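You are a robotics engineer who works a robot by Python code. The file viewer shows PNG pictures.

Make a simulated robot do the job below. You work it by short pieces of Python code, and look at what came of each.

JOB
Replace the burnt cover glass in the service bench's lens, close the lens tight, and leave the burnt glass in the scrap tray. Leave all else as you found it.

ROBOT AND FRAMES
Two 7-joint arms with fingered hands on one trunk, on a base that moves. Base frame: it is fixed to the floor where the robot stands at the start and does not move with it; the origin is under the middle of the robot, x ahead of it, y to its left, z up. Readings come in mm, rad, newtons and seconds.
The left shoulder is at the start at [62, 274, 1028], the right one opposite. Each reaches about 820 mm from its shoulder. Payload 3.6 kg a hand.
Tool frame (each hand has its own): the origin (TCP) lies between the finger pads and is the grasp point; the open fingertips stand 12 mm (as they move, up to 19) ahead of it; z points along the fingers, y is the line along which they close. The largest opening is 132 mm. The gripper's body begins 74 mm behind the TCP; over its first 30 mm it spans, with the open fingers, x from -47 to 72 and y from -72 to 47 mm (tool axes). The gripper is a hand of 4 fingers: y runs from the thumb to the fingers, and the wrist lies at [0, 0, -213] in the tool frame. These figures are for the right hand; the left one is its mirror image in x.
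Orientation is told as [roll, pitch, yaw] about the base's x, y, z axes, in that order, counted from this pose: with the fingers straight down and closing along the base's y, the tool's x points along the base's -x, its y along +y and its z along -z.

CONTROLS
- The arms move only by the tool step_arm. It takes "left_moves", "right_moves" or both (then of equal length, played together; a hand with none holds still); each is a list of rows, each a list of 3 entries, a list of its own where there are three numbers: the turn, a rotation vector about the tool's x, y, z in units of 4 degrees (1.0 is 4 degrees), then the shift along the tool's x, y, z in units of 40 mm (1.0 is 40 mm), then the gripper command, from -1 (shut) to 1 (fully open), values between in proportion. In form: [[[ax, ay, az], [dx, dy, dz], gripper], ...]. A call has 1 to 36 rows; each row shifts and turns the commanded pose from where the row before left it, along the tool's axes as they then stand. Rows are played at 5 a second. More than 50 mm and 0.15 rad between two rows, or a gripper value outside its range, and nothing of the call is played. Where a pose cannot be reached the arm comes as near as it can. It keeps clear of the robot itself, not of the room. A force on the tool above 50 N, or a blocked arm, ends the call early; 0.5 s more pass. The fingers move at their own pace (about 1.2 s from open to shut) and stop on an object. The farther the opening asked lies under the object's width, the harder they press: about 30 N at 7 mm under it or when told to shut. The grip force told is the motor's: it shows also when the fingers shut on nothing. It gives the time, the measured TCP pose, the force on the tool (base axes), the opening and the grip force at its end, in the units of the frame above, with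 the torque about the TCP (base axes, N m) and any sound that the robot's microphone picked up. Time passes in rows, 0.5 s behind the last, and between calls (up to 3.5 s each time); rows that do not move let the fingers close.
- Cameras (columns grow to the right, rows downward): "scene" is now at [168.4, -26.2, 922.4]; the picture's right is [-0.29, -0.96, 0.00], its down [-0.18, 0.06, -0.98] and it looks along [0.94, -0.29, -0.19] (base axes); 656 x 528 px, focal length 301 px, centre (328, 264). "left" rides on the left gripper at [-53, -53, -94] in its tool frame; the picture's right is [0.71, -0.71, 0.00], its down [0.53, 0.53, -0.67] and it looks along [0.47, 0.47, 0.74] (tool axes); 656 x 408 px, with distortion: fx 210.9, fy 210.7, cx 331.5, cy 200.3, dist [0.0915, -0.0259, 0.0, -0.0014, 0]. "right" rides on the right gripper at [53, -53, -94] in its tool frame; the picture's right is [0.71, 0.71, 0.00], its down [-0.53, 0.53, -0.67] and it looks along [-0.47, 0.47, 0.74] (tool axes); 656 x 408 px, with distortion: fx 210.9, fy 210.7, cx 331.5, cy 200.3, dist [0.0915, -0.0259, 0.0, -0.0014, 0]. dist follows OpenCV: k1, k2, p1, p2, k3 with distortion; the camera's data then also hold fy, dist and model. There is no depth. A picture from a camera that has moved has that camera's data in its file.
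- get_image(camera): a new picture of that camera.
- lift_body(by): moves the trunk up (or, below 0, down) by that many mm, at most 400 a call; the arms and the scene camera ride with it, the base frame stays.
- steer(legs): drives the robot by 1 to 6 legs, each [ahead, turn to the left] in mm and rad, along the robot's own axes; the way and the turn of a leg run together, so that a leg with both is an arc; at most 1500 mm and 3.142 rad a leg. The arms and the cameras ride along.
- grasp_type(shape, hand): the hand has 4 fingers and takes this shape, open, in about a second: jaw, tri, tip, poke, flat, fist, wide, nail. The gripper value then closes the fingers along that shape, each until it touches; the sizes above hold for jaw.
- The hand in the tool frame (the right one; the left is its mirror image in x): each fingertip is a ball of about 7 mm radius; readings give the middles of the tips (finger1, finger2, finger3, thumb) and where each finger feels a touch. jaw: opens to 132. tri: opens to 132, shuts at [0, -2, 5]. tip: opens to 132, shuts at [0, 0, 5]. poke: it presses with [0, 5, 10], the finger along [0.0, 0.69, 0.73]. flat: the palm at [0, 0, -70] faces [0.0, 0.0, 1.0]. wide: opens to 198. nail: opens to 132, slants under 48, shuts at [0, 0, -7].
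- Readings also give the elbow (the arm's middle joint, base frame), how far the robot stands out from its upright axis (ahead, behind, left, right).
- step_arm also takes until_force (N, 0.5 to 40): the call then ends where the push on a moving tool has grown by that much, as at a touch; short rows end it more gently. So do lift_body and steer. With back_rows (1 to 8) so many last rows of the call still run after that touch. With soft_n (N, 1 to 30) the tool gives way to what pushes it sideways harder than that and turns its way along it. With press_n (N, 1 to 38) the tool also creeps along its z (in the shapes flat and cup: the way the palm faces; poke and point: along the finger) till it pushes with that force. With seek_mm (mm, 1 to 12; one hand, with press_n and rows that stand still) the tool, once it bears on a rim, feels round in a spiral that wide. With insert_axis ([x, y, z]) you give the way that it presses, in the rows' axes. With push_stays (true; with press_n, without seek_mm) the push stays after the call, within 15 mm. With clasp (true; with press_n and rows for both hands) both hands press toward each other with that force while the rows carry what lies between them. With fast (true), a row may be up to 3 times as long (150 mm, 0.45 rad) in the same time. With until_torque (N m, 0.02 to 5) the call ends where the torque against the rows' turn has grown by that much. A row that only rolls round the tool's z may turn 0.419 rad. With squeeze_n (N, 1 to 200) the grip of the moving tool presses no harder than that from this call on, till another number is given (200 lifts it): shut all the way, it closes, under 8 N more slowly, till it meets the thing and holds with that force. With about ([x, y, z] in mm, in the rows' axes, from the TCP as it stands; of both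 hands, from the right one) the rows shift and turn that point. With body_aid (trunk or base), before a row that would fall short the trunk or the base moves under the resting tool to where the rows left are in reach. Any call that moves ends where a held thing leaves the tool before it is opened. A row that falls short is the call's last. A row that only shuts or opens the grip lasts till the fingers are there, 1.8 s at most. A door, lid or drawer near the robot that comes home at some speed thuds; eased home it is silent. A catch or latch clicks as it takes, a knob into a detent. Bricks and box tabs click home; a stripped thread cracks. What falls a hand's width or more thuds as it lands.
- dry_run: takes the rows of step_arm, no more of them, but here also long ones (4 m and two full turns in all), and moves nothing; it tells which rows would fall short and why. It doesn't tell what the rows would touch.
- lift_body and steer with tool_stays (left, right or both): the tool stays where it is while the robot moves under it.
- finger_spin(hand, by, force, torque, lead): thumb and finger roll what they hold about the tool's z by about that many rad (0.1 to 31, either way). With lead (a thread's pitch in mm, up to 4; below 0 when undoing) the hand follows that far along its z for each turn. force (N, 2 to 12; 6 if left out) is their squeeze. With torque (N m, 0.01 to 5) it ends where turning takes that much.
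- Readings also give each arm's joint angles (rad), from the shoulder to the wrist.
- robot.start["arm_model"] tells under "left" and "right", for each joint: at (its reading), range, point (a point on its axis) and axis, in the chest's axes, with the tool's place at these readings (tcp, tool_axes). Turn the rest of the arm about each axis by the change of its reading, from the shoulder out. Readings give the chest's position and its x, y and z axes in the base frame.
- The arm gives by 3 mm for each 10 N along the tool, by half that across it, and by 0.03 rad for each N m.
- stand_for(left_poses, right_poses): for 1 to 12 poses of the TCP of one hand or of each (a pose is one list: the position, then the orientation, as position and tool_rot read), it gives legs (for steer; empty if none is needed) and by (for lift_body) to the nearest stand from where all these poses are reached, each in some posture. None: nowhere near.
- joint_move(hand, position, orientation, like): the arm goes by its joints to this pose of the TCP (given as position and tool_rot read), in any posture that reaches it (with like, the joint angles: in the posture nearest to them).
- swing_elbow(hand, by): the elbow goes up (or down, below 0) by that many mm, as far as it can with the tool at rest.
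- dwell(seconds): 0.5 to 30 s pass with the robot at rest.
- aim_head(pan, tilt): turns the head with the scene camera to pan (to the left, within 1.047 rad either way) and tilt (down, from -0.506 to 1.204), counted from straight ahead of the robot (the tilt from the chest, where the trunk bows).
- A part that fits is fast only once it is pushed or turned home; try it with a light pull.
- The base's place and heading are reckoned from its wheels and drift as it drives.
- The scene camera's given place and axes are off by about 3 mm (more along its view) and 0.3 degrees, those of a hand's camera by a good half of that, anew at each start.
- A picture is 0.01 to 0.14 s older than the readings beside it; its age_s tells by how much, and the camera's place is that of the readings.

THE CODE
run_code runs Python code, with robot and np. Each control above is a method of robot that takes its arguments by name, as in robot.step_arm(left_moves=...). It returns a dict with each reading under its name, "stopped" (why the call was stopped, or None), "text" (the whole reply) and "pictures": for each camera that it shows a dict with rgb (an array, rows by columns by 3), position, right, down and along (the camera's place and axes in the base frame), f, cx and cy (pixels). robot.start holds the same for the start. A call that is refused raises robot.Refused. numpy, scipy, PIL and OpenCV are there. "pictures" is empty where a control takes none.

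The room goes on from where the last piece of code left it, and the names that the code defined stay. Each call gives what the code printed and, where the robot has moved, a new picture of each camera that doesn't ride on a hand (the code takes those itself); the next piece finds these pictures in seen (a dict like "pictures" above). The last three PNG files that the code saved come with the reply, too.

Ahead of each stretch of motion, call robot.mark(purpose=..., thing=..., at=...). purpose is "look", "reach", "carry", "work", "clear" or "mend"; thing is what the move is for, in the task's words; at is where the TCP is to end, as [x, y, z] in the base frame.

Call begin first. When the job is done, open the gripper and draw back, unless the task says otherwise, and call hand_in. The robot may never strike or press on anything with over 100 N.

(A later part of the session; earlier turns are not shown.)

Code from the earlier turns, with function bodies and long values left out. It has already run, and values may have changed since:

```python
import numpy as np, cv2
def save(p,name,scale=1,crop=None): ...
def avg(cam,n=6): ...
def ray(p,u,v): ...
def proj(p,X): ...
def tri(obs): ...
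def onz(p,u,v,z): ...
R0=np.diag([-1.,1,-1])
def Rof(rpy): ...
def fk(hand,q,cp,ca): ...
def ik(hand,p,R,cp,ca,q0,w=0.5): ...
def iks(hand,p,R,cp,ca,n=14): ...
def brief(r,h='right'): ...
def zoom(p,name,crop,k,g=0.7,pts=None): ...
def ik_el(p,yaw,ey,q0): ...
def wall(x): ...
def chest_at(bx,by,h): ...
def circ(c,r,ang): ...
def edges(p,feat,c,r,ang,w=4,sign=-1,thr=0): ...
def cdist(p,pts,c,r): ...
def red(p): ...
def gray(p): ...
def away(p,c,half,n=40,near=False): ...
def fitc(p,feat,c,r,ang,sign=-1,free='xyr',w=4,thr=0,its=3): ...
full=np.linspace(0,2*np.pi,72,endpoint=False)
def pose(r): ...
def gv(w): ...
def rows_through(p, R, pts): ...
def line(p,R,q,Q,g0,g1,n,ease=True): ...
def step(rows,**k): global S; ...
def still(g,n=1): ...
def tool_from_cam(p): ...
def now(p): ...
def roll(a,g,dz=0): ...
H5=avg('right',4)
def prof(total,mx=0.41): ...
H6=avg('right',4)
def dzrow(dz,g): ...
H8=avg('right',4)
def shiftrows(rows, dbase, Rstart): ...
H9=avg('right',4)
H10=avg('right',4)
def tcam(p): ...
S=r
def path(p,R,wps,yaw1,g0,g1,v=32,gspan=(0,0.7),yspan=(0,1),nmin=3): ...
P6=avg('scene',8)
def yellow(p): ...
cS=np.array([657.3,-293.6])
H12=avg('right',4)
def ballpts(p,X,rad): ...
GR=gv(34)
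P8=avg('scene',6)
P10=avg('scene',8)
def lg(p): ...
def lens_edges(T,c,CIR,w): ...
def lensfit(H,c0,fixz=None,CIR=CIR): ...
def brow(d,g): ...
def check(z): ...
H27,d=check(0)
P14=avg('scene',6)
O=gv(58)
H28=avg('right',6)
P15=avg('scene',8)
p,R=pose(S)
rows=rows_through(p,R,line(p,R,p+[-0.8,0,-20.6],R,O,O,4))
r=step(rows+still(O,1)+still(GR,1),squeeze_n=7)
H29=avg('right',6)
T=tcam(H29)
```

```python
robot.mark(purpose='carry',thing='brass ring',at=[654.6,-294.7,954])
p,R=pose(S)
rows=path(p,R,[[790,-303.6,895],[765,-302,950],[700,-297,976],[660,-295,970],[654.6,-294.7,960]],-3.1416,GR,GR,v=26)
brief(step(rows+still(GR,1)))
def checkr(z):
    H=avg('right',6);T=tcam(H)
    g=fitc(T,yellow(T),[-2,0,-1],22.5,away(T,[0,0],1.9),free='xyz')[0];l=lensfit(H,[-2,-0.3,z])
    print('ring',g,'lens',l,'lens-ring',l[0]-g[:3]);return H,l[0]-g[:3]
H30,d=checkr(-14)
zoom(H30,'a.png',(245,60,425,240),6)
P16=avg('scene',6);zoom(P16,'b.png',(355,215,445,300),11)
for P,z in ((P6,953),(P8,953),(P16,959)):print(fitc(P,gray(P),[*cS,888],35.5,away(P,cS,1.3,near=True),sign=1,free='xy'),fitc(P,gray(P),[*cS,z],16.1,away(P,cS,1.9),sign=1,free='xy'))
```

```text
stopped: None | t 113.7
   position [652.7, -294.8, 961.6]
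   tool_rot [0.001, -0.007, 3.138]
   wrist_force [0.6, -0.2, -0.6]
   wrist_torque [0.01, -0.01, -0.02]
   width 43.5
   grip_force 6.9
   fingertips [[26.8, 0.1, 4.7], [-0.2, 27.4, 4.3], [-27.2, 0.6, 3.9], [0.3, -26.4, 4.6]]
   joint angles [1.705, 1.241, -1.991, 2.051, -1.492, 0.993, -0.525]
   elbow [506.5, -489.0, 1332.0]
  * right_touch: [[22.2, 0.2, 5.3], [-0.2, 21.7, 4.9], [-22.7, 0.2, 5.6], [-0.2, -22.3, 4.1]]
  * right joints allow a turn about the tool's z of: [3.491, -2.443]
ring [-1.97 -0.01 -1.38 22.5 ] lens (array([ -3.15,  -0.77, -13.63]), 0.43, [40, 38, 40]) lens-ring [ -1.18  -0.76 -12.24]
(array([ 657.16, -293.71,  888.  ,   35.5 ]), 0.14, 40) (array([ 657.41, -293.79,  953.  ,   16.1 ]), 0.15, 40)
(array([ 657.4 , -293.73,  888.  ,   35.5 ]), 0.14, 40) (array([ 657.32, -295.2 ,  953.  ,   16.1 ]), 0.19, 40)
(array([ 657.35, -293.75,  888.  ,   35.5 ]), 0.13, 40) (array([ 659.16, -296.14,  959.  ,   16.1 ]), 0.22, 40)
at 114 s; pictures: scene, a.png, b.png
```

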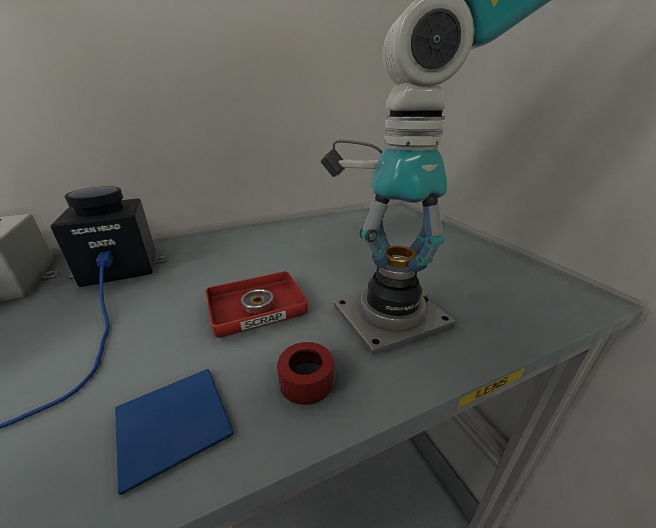

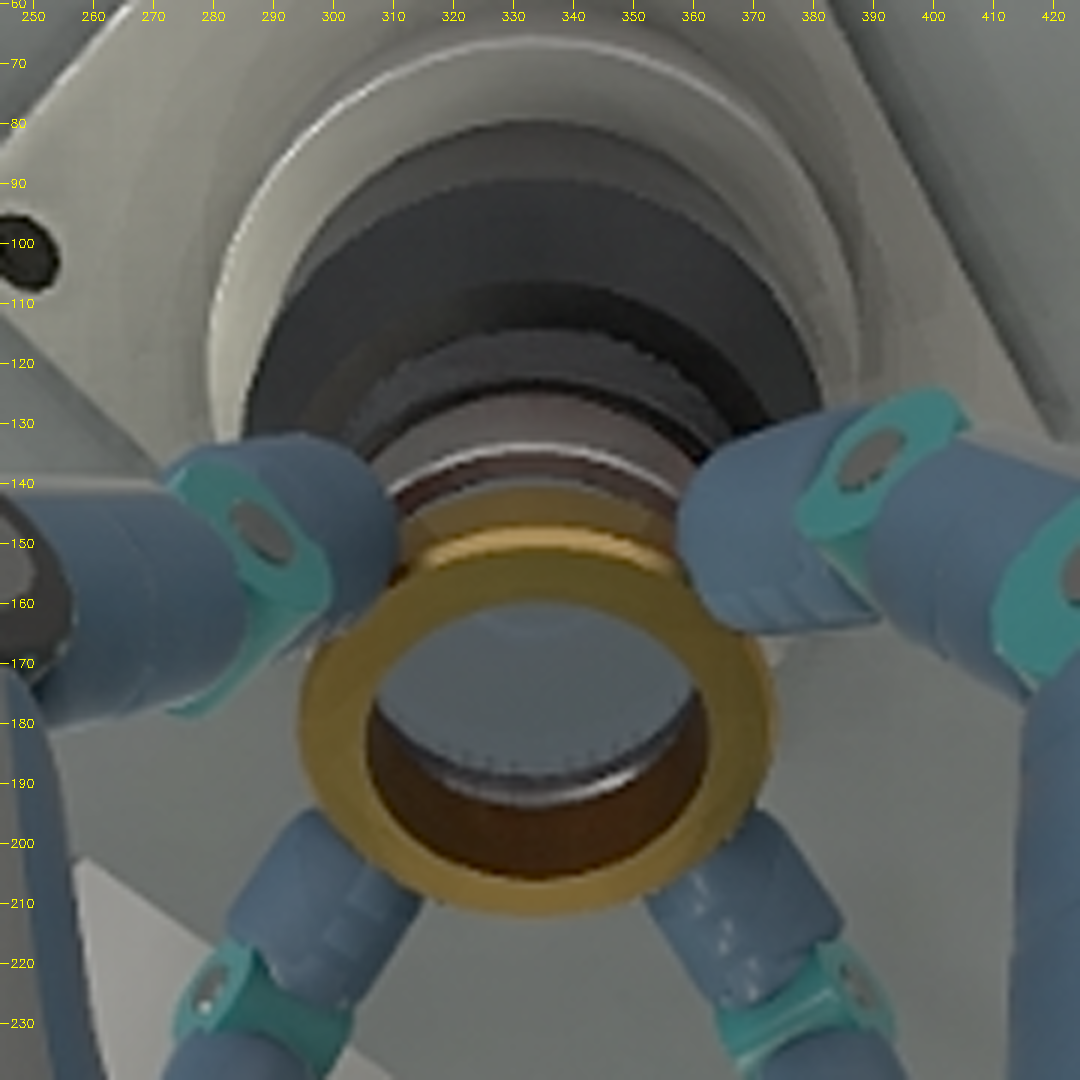

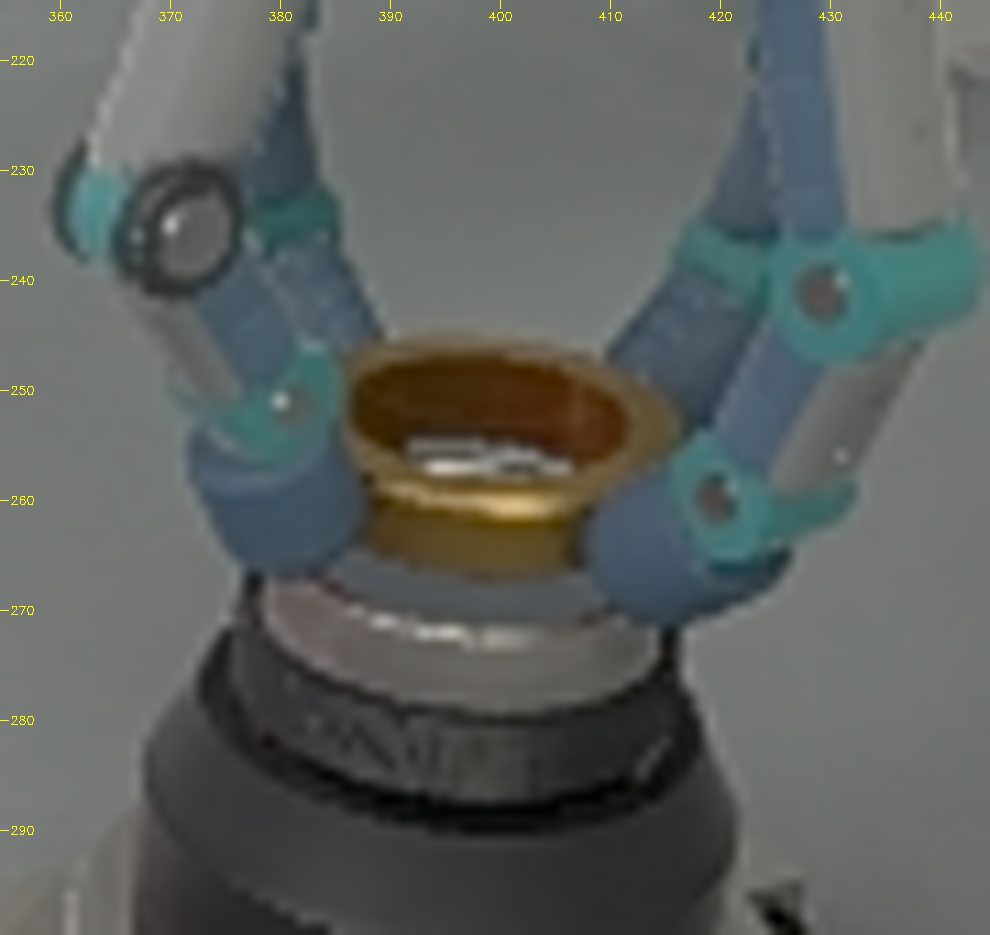

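```python
r=step([brow([0.3,0.3,-2],GR),brow([0.1,0.1,-1.5],GR)]+[dzrow(-1,GR) for _ in range(7)],until_force=2.5);brief(r)
H31,d=checkr(-8)
zoom(H31,'a.png',(245,60,425,240),6)
P17=avg('scene',6);zoom(P17,'b.png',(355,215,445,300),11)
for P,z in ((P17,953),):print(fitc(P,gray(P),[*cS,888],35.5,away(P,cS,1.3,near=True),sign=1,free='xy'),fitc(P,gray(P),[*cS,z],16.1,away(P,cS,1.9),sign=1,free='xy'))
print('ref',lensfit(H12,[0.4,-0.3,-33]))
```

```text
stopped: stopped in row 9 (right hand): the force on the tool changed by as much as was asked; the commanded pose now lies on the row's line, as far along as the tool got | t 115.9
   position [655.2, -294.5, 952.5]
   tool_rot [0.001, -0.005, 3.14]
   wrist_force [-0.2, 0.6, 1.3]
   wrist_torque [0.01, -0.04, 0.01]
   width 43.7
   grip_force 7.6
   fingertips [[26.8, 0.1, 4.7], [-0.2, 27.4, 4.3], [-27.2, 0.6, 3.9], [0.3, -26.4, 4.6]]
   joint angles [1.688, 1.229, -1.993, 2.04, -1.506, 0.979, -0.522]
   elbow [509.1, -486.6, 1331.0]
  * right_touch: [[22.1, 0.0, 5.2], [-0.1, 21.8, 5.1], [-22.0, 0.8, 4.1], [0.3, -23.0, 3.9]]
  * right joints allow a turn about the tool's z of: [3.491, -2.443]
  * stopped in row 9 (right hand): the force on the tool changed by as much as was asked; the commanded pose now lies on the row's line, as far along as the tool got
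ring [-2.08 -0.23 -1.   22.5 ] lens (array([-2.06, -0.42, -6.92]), 0.34, [40, 40, 40]) lens-ring [ 0.02 -0.19 -5.92]
(array([ 657.33, -293.69,  888.  ,   35.5 ]), 0.13, 40) (array([ 658.04, -293.85,  953.  ,   16.1 ]), 0.12, 40)
ref (array([ -0.06,  -0.16, -32.74]), 0.46, [40, 39, 40])
at 116 s; pictures: scene, a.png, b.png
```

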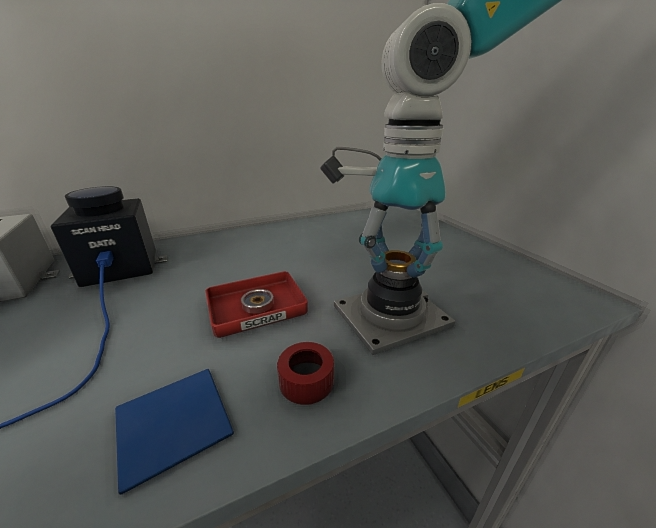

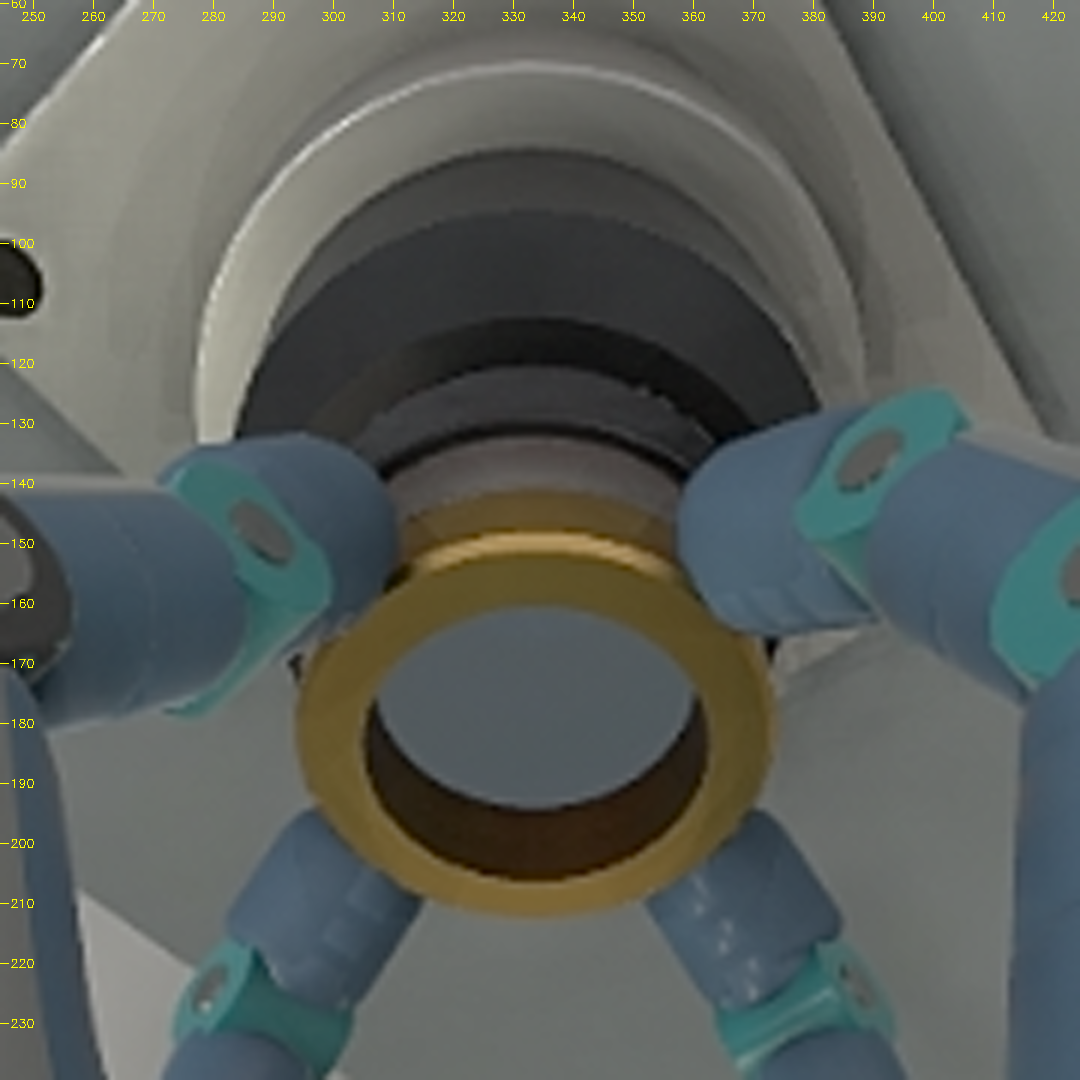

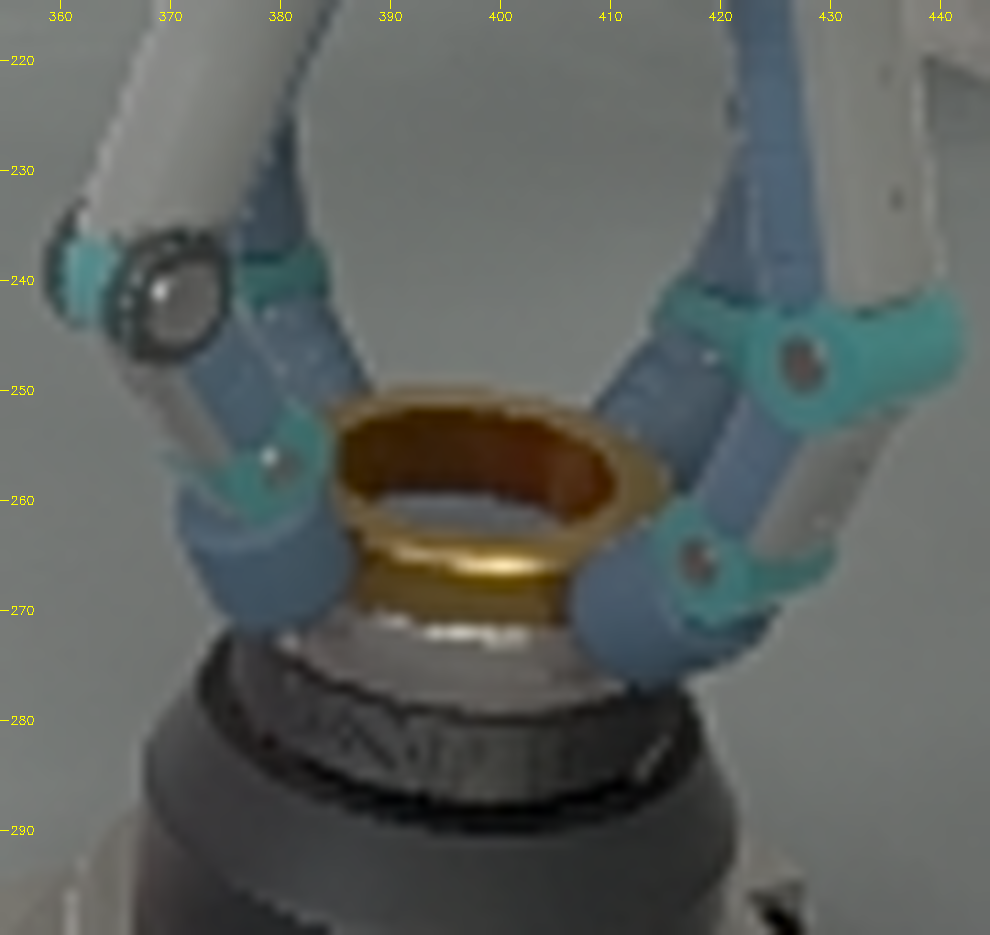

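```python
O=gv(58)
robot.mark(purpose='clear',thing='brass ring',at=[654.6,-294.6,980])
r=step(still(O,1))
robot.mark(purpose='reach',thing='lens cap',at=[615.4,-139,910])
p,R=pose(S)
rows=path(p,R,[[654.6,-294.5,978],[642,-240,992],[620,-160,955],[615.4,-139,910]],-0.88,O,gv(76),v=28,gspan=(0.2,0.6),yspan=(0.12,1))
print(len(rows));brief(step(rows))
H32=avg('right',6);T=tcam(H32)
print('cap',fitc(T,red(T),[-2,0,-22],29,full,free='xyz',w=6))
zoom(H32,'a.png',(245,80,425,240),6)
P18=avg('scene',8);zoom(P18,'b.png',(355,230,445,320),11)
for P,z in ((P18,953),):print(fitc(P,gray(P),[*cS,888],35.5,away(P,cS,1.3,near=True),sign=1,free='xy'),fitc(P,gray(P),[*cS,z],16.1,away(P,cS,1.9),sign=1,free='xy'))
```

```text
24
stopped: None | t 122.3
   position [615.5, -139.8, 909.1]
   tool_rot [0.0, 0.005, -0.874]
   wrist_force [-0.2, -0.4, -0.1]
   wrist_torque [0.03, -0.01, -0.02]
   width 75.6
   grip_force 0.1
   fingertips [[44.0, 0.1, 6.1], [0.9, 45.1, 5.1], [-44.7, -0.6, 4.8], [-0.4, -45.1, 5.0]]
   joint angles [1.632, 0.771, -1.899, 2.054, -1.681, 0.979, -2.241]
   elbow [591.4, -376.4, 1284.6]
  * right joints allow a turn about the tool's z of: [5.236, -0.698]
cap (array([ -1.5 ,   0.38, -20.41,  29.  ]), 0.34, 72)
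(array([ 657.21, -293.68,  888.  ,   35.5 ]), 0.45, 40) (array([ 657.84, -293.53,  953.  ,   16.1 ]), 0.13, 40)
at 122 s; pictures: scene, a.png, b.png
```

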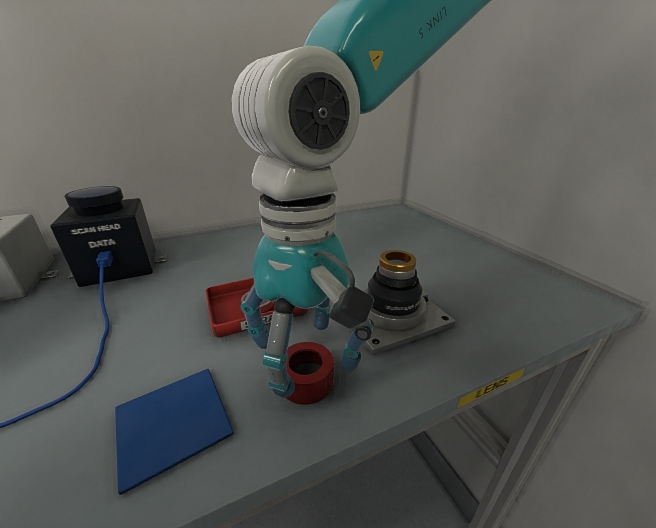

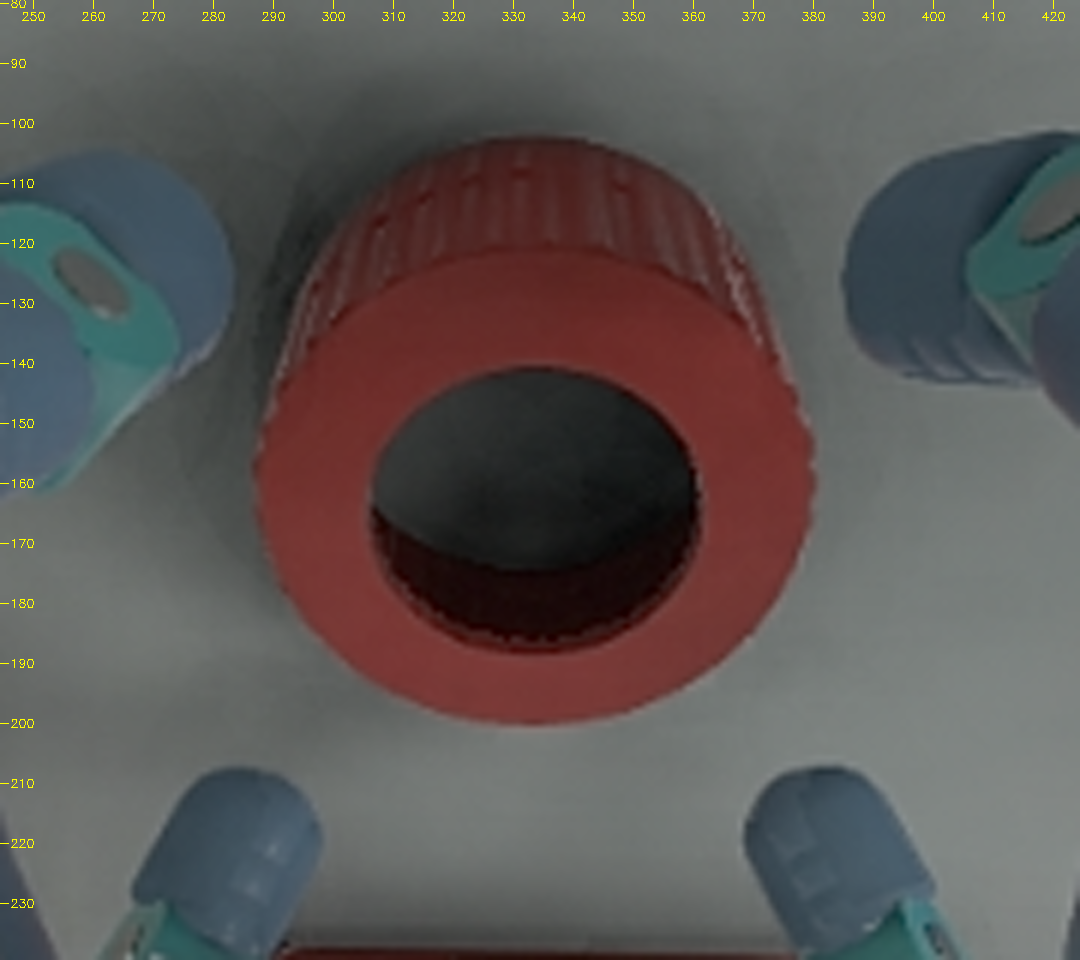

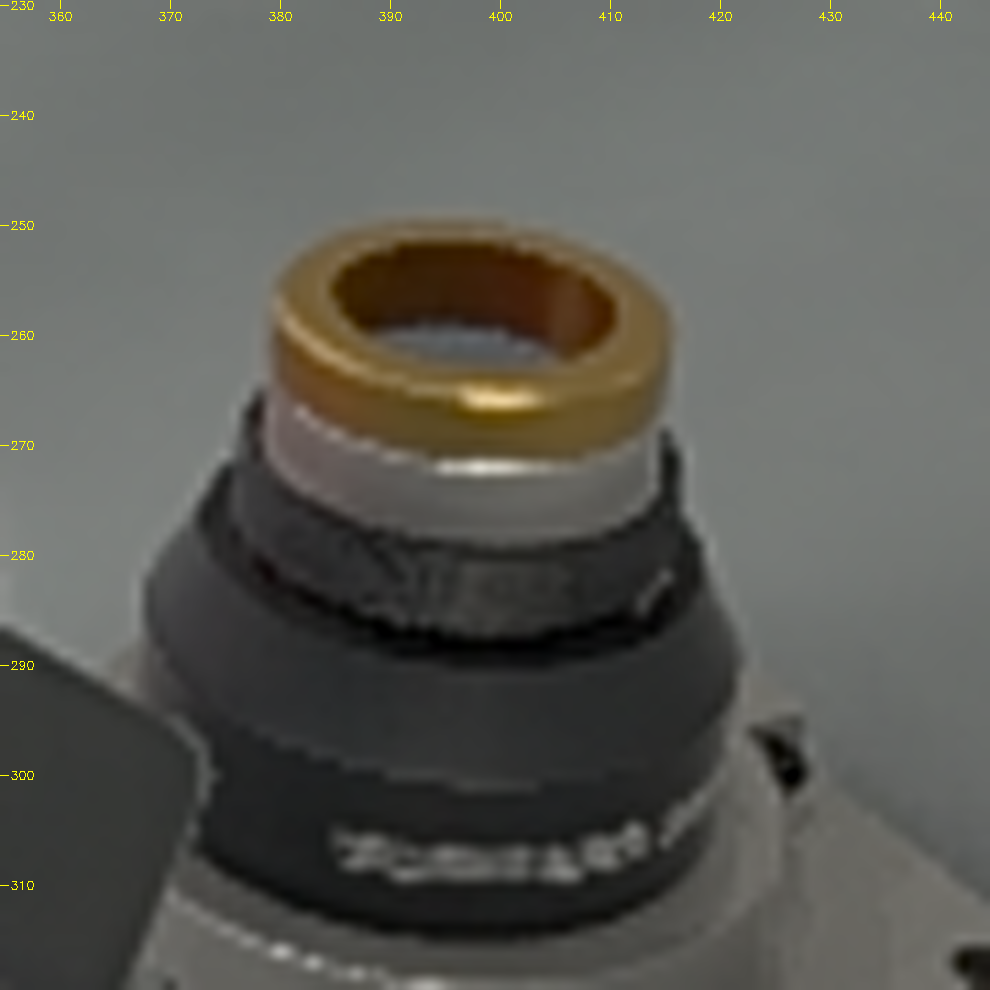

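```python
robot.mark(purpose='reach',thing='lens cap',at=[615.6,-139.8,881])
p,R=pose(S)
rows=rows_through(p,R,line(p,R,p+[0.2,0,-28],R,gv(76),gv(72),4))
G=gv(44)
r=step(rows+still(G,1),squeeze_n=18);brief(r)
def capfit(H,z):
    T=tcam(H);return fitc(T,red(T),[-2,0,z],29,full,free='xyz')[0]
H33=avg('right',4);print('cap',capfit(H33,8))
assert len(r['right_touch'])==4
robot.mark(purpose='carry',thing='lens cap',at=[654.6,-294.6,982])
p,R=pose(S)
rows=path(p,R,[[616,-141,905],[622,-168,965],[642,-245,996],[653.5,-290,992],[654.6,-294.6,983]],-0.88,G,G,v=26)
brief(step(rows+still(G,1)))
H34=avg('right',6);print('cap',capfit(H34,8));print(lensfit(H34,[-2,-0.3,-38]))
print('refs',capfit(H9,8),lensfit(H9,[-2,0,-7]),capfit(H10,2),lensfit(H10,[-2,0,-54]))
zoom(H34,'a.png',(245,40,425,240),5)
P19=avg('scene',6);zoom(P19,'b.png',(355,205,445,300),10)
```

```text
stopped: None | t 124.4
   position [616.1, -139.2, 881.1]
   tool_rot [0.001, 0.004, -0.877]
   wrist_force [0.4, -0.2, 0.4]
   wrist_torque [0.01, 0.04, 0.01]
   width 55.7
   grip_force 18.3
   fingertips [[32.6, -0.9, 4.5], [0.1, 32.6, 2.7], [-33.2, 0.3, 4.2], [-0.1, -31.9, 3.5]]
   joint angles [1.599, 0.73, -1.939, 2.014, -1.73, 0.937, -2.217]
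   elbow [595.6, -369.6, 1272.7]
  * right_touch: [[29.0, -0.7, 4.0], [0.0, 29.4, 4.6], [-28.5, -0.3, 3.3], [-0.1, -29.1, 3.9]]
  * right joints allow a turn about the tool's z of: [5.76, -0.698]
cap [-1.42  0.95  7.05 29.  ]
stopped: None | t 127.0
   position [651.2, -295.7, 983.9]
   tool_rot [-0.004, -0.005, -0.885]
   wrist_force [-0.4, 0.1, -0.4]
   wrist_torque [0.0, -0.02, 0.02]
   width 55.7
   grip_force 18.1
   fingertips [[32.6, -0.9, 4.5], [0.1, 32.6, 2.7], [-33.2, 0.3, 4.2], [-0.1, -31.9, 3.5]]
   joint angles [1.703, 1.286, -1.909, 2.086, -1.478, 1.073, -2.78]
   elbow [498.3, -495.8, 1335.7]
  * right_touch: [[28.9, -0.2, 3.5], [0.1, 30.0, 3.8], [-29.1, 0.3, 3.9], [0.0, -28.8, 4.5]]
  * right joints allow a turn about the tool's z of: [5.934, -0.175]
cap [-1.54  0.88  7.19 29.  ]
(array([  0.24,   1.65, -38.52]), 0.49, [40, 40, 40])
refs [-1.9   0.31  8.84 29.  ] (array([-1.93, -0.92, -8.62]), 0.46, [40, 40, 40]) [-2.09  0.14  1.63 29.  ] (array([ -0.97,  -0.72, -55.05]), 0.54, [40, 40, 40])
at 127 s; pictures: scene, a.png, b.png
```

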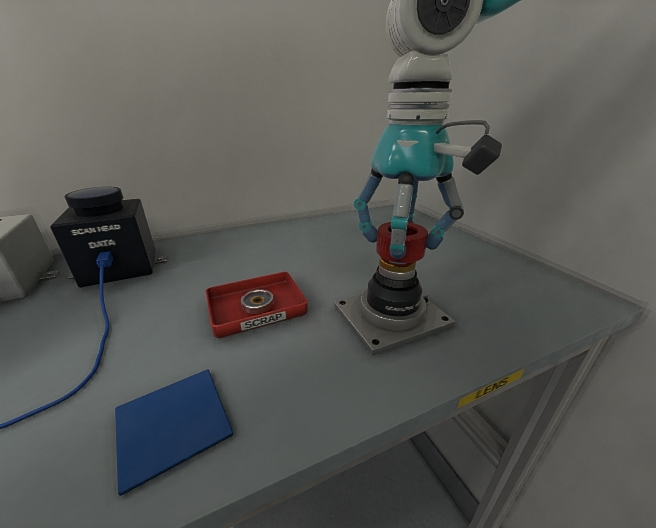

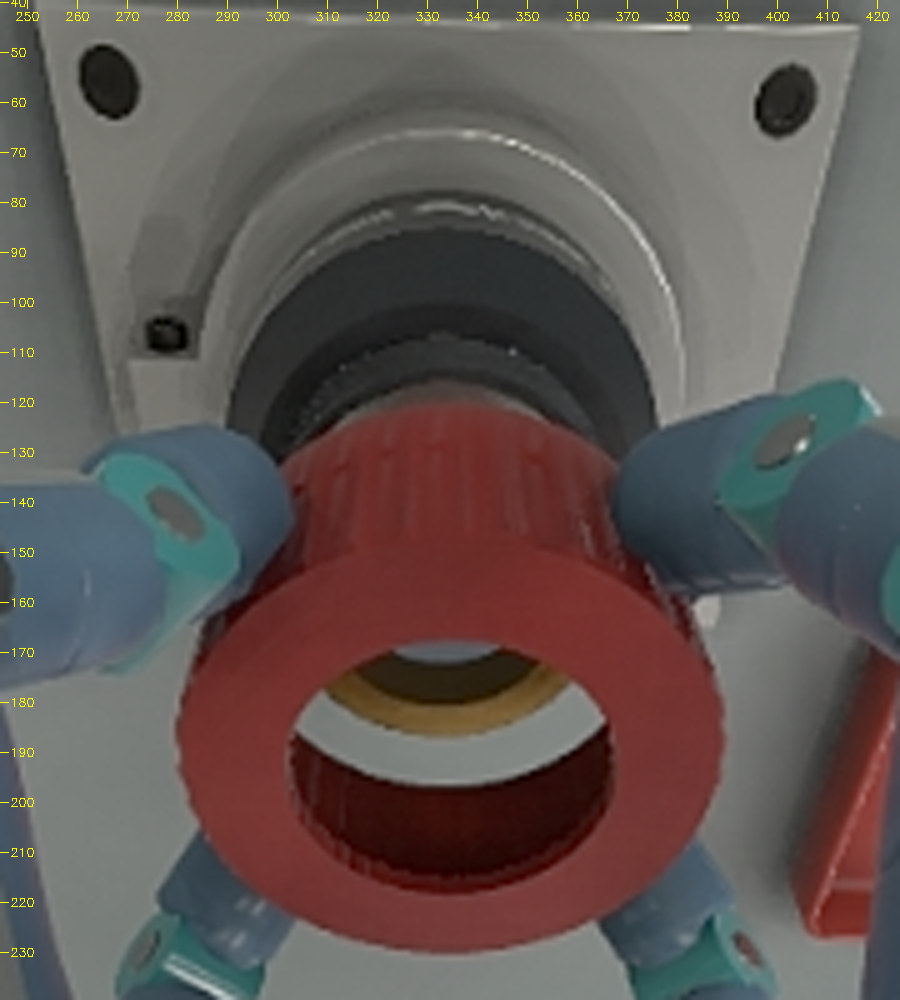

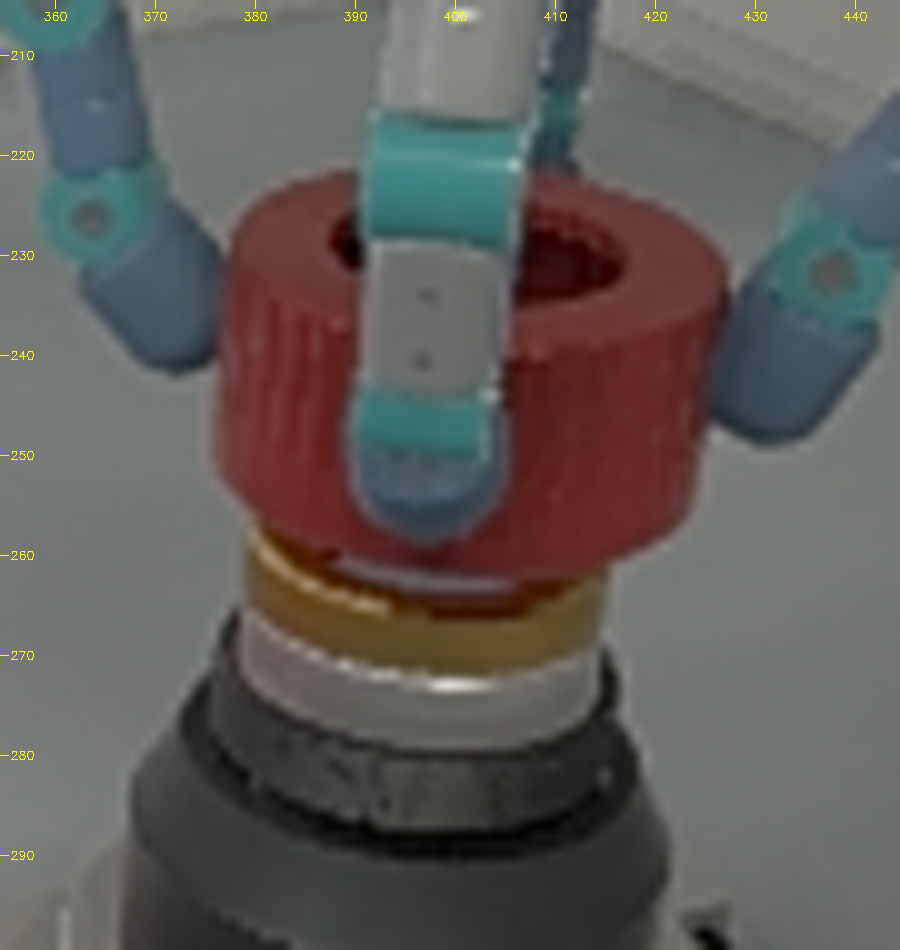

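```python
for n,H in (('H5',H5),('H6',H6),('H8',H8)):
    c_=capfit(H,8);l=lensfit(H,[-2,0,-5]);print(n,c_,l,l[0]-c_[:3])
P=P19;print('scene cap',fitc(P,red(P),[*cS,992],29,np.r_[away(P,cS,1.5)[:12],away(P,cS,1.5)[-12:]],free='xy'))
robot.mark(purpose='carry',thing='lens cap',at=[654.4,-295,960])
p,R=pose(S);Q=Rof([-0.001,-0.001,-0.885])
pts=[(p+[1.8,0.3,-2],Rof([-0.002,-0.003,-0.885]),G),(p+[2.5,0.5,-5],Q,G)]+[(p+[2.5,0.5,-z],Q,G) for z in (9,14,19,23)]
r=step(rows_through(p,R,pts),until_force=3);brief(r)
H35=avg('right',6);c_=capfit(H35,8);l=lensfit(H35,[-2,-0.3,-16]);print(c_,l,l[0]-c_[:3])
zoom(H35,'a.png',(245,40,425,240),5)
P20=avg('scene',6);zoom(P20,'b.png',(355,205,445,300),10)
P=P20;print('scene cap',fitc(P,red(P),[*cS,969],29,np.r_[away(P,cS,1.5)[:12],away(P,cS,1.5)[-12:]],free='xy'))
```

```text
H5 [-2.78 -0.37  7.43 29.  ] (array([ -0.26,   2.  , -20.05]), 0.82, [40, 39, 40]) [  2.52   2.36 -27.47]
H6 [-1.54 -0.26  6.78 29.  ] (array([  0.16,   1.19, -17.5 ]), 0.88, [40, 40, 40]) [  1.71   1.46 -24.28]
H8 [-2.73 -0.6   8.74 29.  ] (array([ -1.56,   0.14, -13.39]), 0.87, [40, 40, 40]) [  1.17   0.73 -22.13]
scene cap (array([ 655.84, -293.83,  992.  ,   29.  ]), 0.1, 24)
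stopped: None | t 128.6
   position [655.8, -293.3, 963.2]
   tool_rot [0.004, -0.003, -0.886]
   wrist_force [0.8, -0.3, -0.1]
   wrist_torque [-0.02, 0.01, 0.03]
   width 55.7
   grip_force 18.5
   fingertips [[32.6, -0.9, 4.5], [0.1, 32.6, 2.7], [-33.2, 0.3, 4.2], [-0.1, -31.9, 3.5]]
   joint angles [1.676, 1.246, -1.946, 2.054, -1.513, 1.012, -2.773]
   elbow [511.2, -494.9, 1325.8]
  * right_touch: [[29.1, -0.1, 3.9], [0.0, 29.3, 4.1], [-28.6, -0.5, 4.0], [0.0, -28.9, 4.3]]
  * right joints allow a turn about the tool's z of: [5.76, -0.175]
[-1.48  0.94  7.13 29.  ] (array([  0.11,   1.3 , -28.88]), 0.93, [36, 40, 40]) [  1.59   0.36 -36.01]
scene cap (array([ 661.47, -292.87,  969.  ,   29.  ]), 0.11, 24)
at 129 s; pictures: scene, a.png, b.png
```

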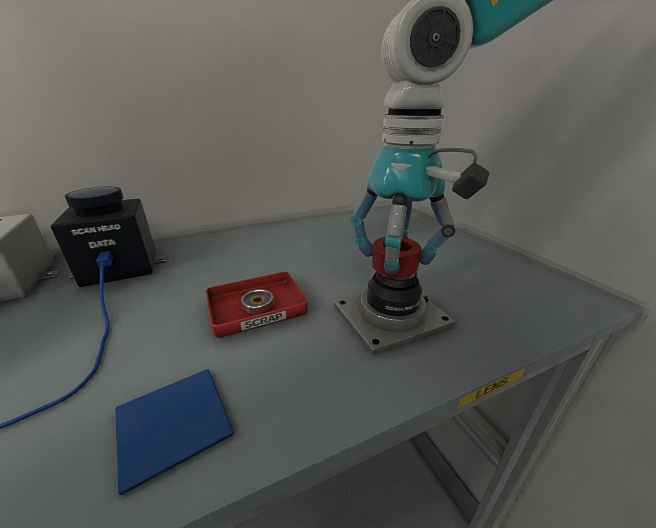

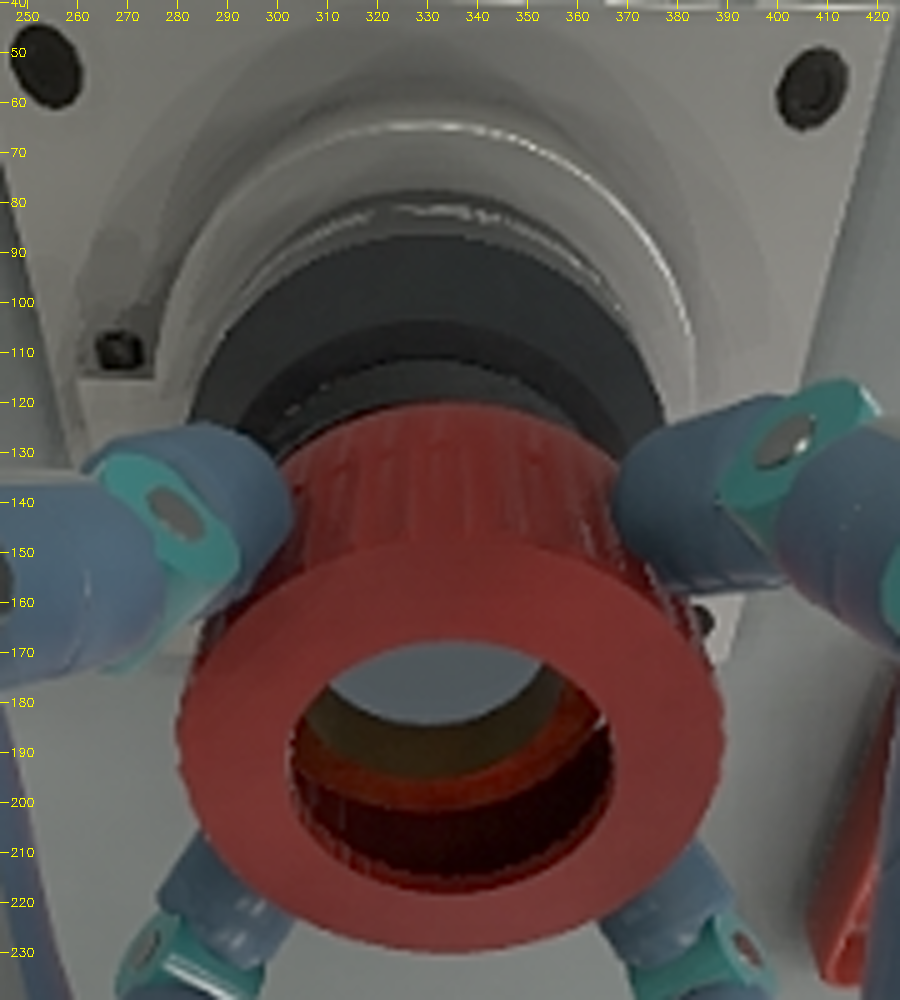

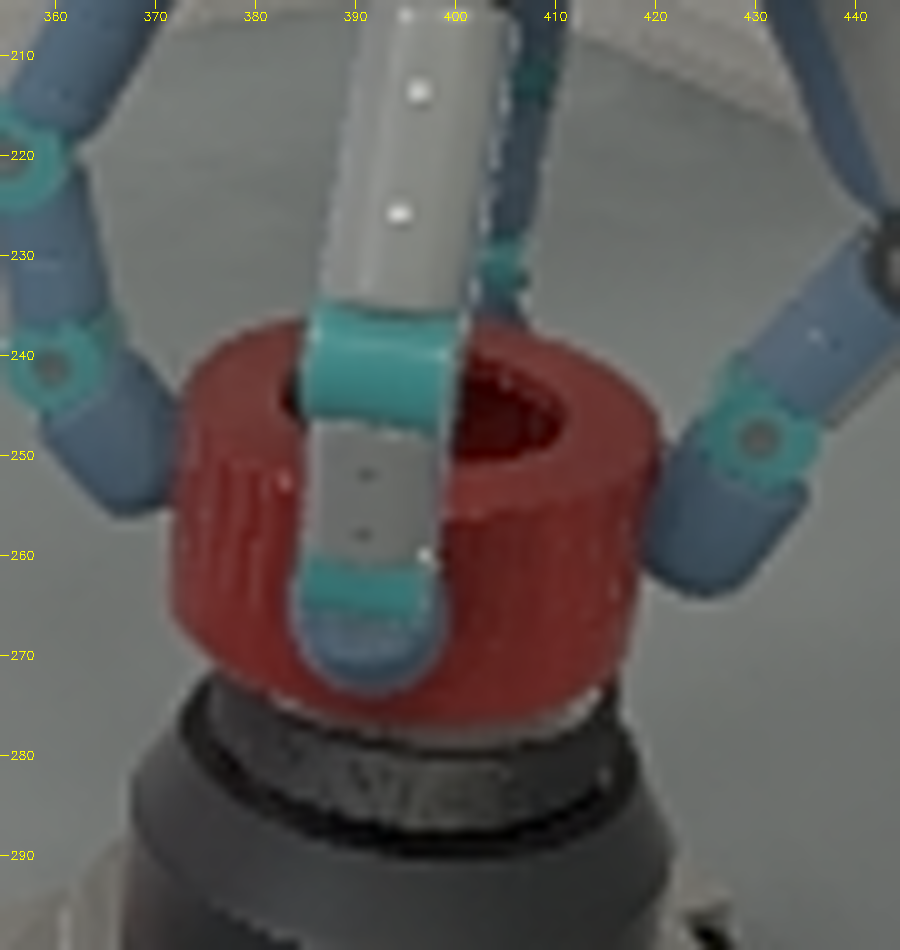

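```python
def blob(H,u,v,R_=11):
    g=gray(H);u0,v0=int(u),int(v)
    for _ in range(2):
        w=g[v0-R_:v0+R_+1,u0-R_:u0+R_+1];bg=np.median(np.r_[w[0],w[-1],w[:,0],w[:,-1]])
        up=cv2.resize(w,None,fx=8,fy=8,interpolation=cv2.INTER_CUBIC);m=(up<0.62*bg).astype(np.uint8)
        cs,_=cv2.findContours(m,cv2.RETR_EXTERNAL,cv2.CHAIN_APPROX_NONE);c_=max(cs,key=cv2.contourArea)
        M=cv2.moments(cv2.convexHull(c_));uu=u0-R_+(M['m10']/M['m00']+.5)/8-.5;vv=v0-R_+(M['m01']/M['m00']+.5)/8-.5
        u0,v0=int(round(uu)),int(round(vv))
    return uu,vv
def rel(H,b0,b1,L=None,zc=7):
    # bolts' midpoint relative to the cap's top centre, in base axes
    cap=capfit(H,zc)[:3];t,Rm=tool_from_cam(H);Rl=Rm@R0
    T=tcam(H);B=[blob(H,*b0),blob(H,*b1)];out=[]
    ds=[Rl@ray(T,*b)[1] for b in B];o=Rl@(T['position']-cap)
    pts=[d/(-d[2]) for d in ds];h=(L/np.linalg.norm(pts[0]-pts[1])) if L else (o[2]+87.7)
    X=[o+h*q for q in pts];return (X[0]+X[1])/2,np.linalg.norm(X[0]-X[1])
m,L=rel(H6,(253,59),(413,64));print(m,L)
for n,H,b0,b1 in (('H5',H5,(253,58),(415,63)),('H6',H6,(253,59),(413,64)),('H8',H8,(253,56),(415,62)),('H9',H9,(254,58),(413,62)),('H34',H34,(266,56),(401,59)),('H35',H35,(254,53),(407,57))):
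    print(n,rel(H,b0,b1,L))
```

```text
[-44.08   5.15 -87.7 ] 109.60065454249418
H5 (array([-43.71,   5.13, -87.13]), np.float64(109.60065454249418))
H6 (array([-44.08,   5.15, -87.7 ]), np.float64(109.60065454249418))
H8 (array([-43.94,   5.28, -88.67]), np.float64(109.60065454249417))
H9 (array([-44.79,   4.39, -91.69]), np.float64(109.60065454249418))
H34 (array([ -41.29,    3.87, -122.48]), np.float64(109.60065454249418))
H35 (array([ -46.23,    2.48, -100.07]), np.float64(109.60065454249417))
at 129 s; pictures: none, as the robot has not moved
```

```python
REF=np.array([-43.9,5.2,-86.3])
def checkc():
    H=avg('right',6);e=rel(H,(253,57),(411,60),L)[0]-REF;print('lens - cap',e,'cap in hand',capfit(H,7));return H,e
r=step([brow([-0.7,-0.9,-1.5],G),brow([-0.6,-0.7,-1.5],G)],until_force=3);print(r['stopped'],r['right_position'],r['right_tool_rot'],r['right_wrist_force'])
H36,e=checkc()
zoom(H36,'a.png',(245,40,425,240),5)
P20=avg('scene',6);zoom(P20,'b.png',(355,205,445,300),10)
P=P20;print('scene cap',fitc(P,red(P),[*cS,956-e[2]],29,np.r_[away(P,cS,1.5)[:12],away(P,cS,1.5)[-12:]],free='xy'))
```

```text
None [655.6, -293.9, 959.2] [0.004, -0.003, -0.886] [0.5, 0.4, -1.1]
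lens - cap [ -1.3    0.09 -10.06] cap in hand [-1.49  0.94  7.13 29.  ]
scene cap (array([ 658.97, -294.02,  966.06,   29.  ]), 0.12, 24)
at 130 s; pictures: scene, a.png, b.png
```

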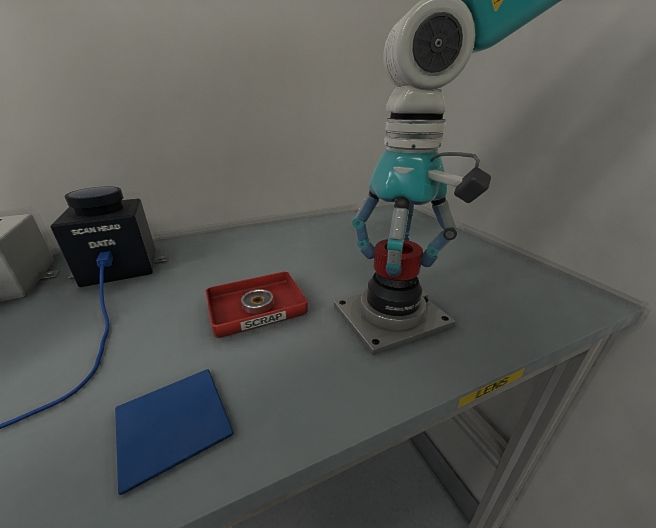

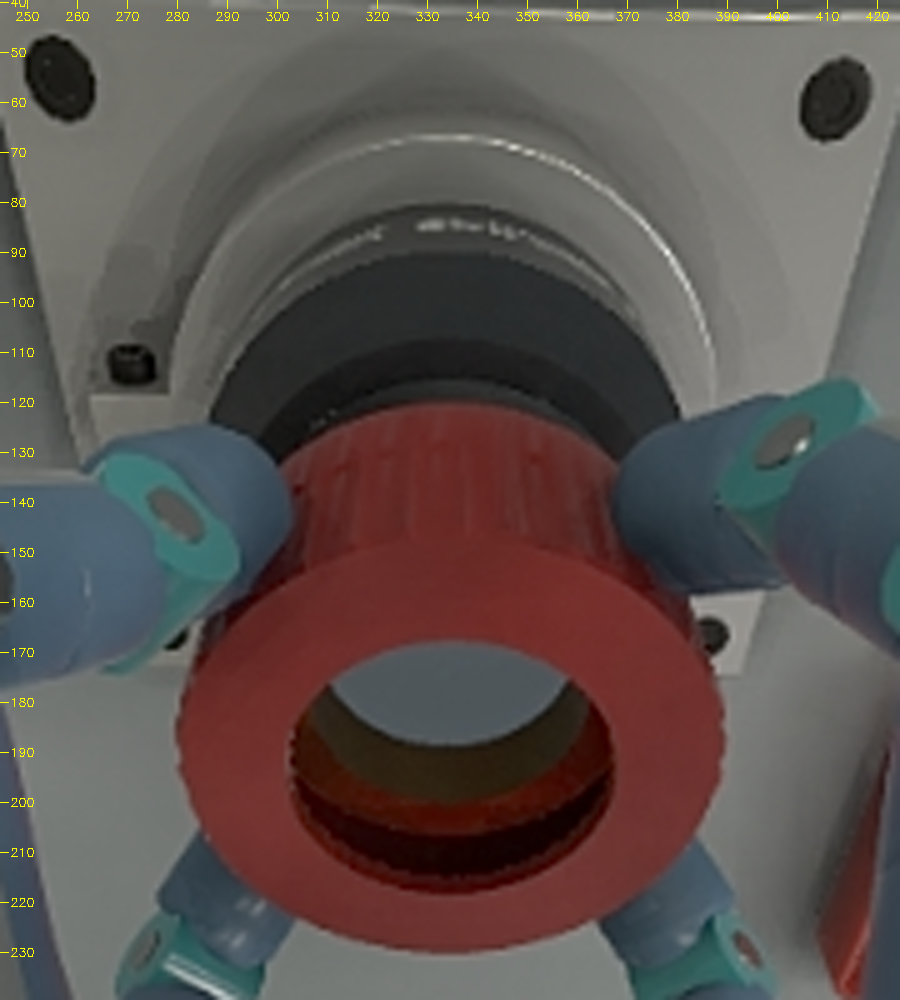

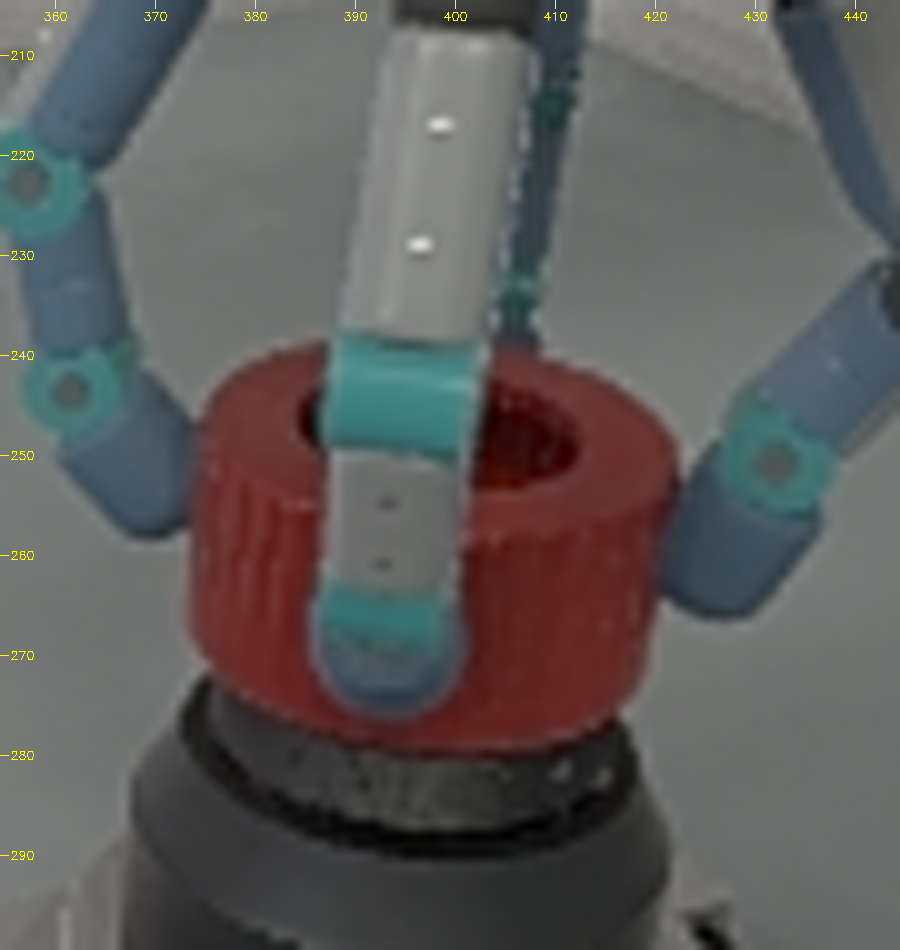

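```python
robot.mark(purpose='carry',thing='lens cap',at=[654.5,-294.3,952])
r=step([brow([-0.9,0.1,-1],G)]+[dzrow(-1.2,G) for _ in range(10)],until_force=4);brief(r)
H37,e=checkc()
zoom(H37,'a.png',(245,40,425,240),5)
P21=avg('scene',6);zoom(P21,'b.png',(355,205,445,300),10)
```

```text
stopped: stopped in row 10 (right hand): the force on the tool changed by as much as was asked; the commanded pose now lies on the row's line, as far along as the tool got | t 132.0
   position [653.5, -293.9, 950.6]
   tool_rot [0.004, -0.003, -0.886]
   wrist_force [0.8, -1.0, 0.8]
   wrist_torque [-0.02, 0.01, -0.01]
   width 55.7
   grip_force 17.9
   fingertips [[32.6, -0.9, 4.5], [0.1, 32.6, 2.7], [-33.2, 0.3, 4.2], [-0.1, -31.9, 3.5]]
   joint angles [1.651, 1.241, -1.953, 2.053, -1.539, 0.995, -2.763]
   elbow [508.6, -491.8, 1321.1]
  * right_touch: [[28.5, 0.6, 3.6], [0.0, 30.5, 4.4], [-28.7, -0.2, 4.2], [0.1, -29.1, 3.9]]
  * right joints allow a turn about the tool's z of: [5.76, -0.175]
  * stopped in row 10 (right hand): the force on the tool changed by as much as was asked; the commanded pose now lies on the row's line, as far along as the tool got
lens - cap [-0.19 -0.1  -2.57] cap in hand [-1.23  0.96  7.03 29.  ]
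at 132 s; pictures: scene, a.png, b.png
```

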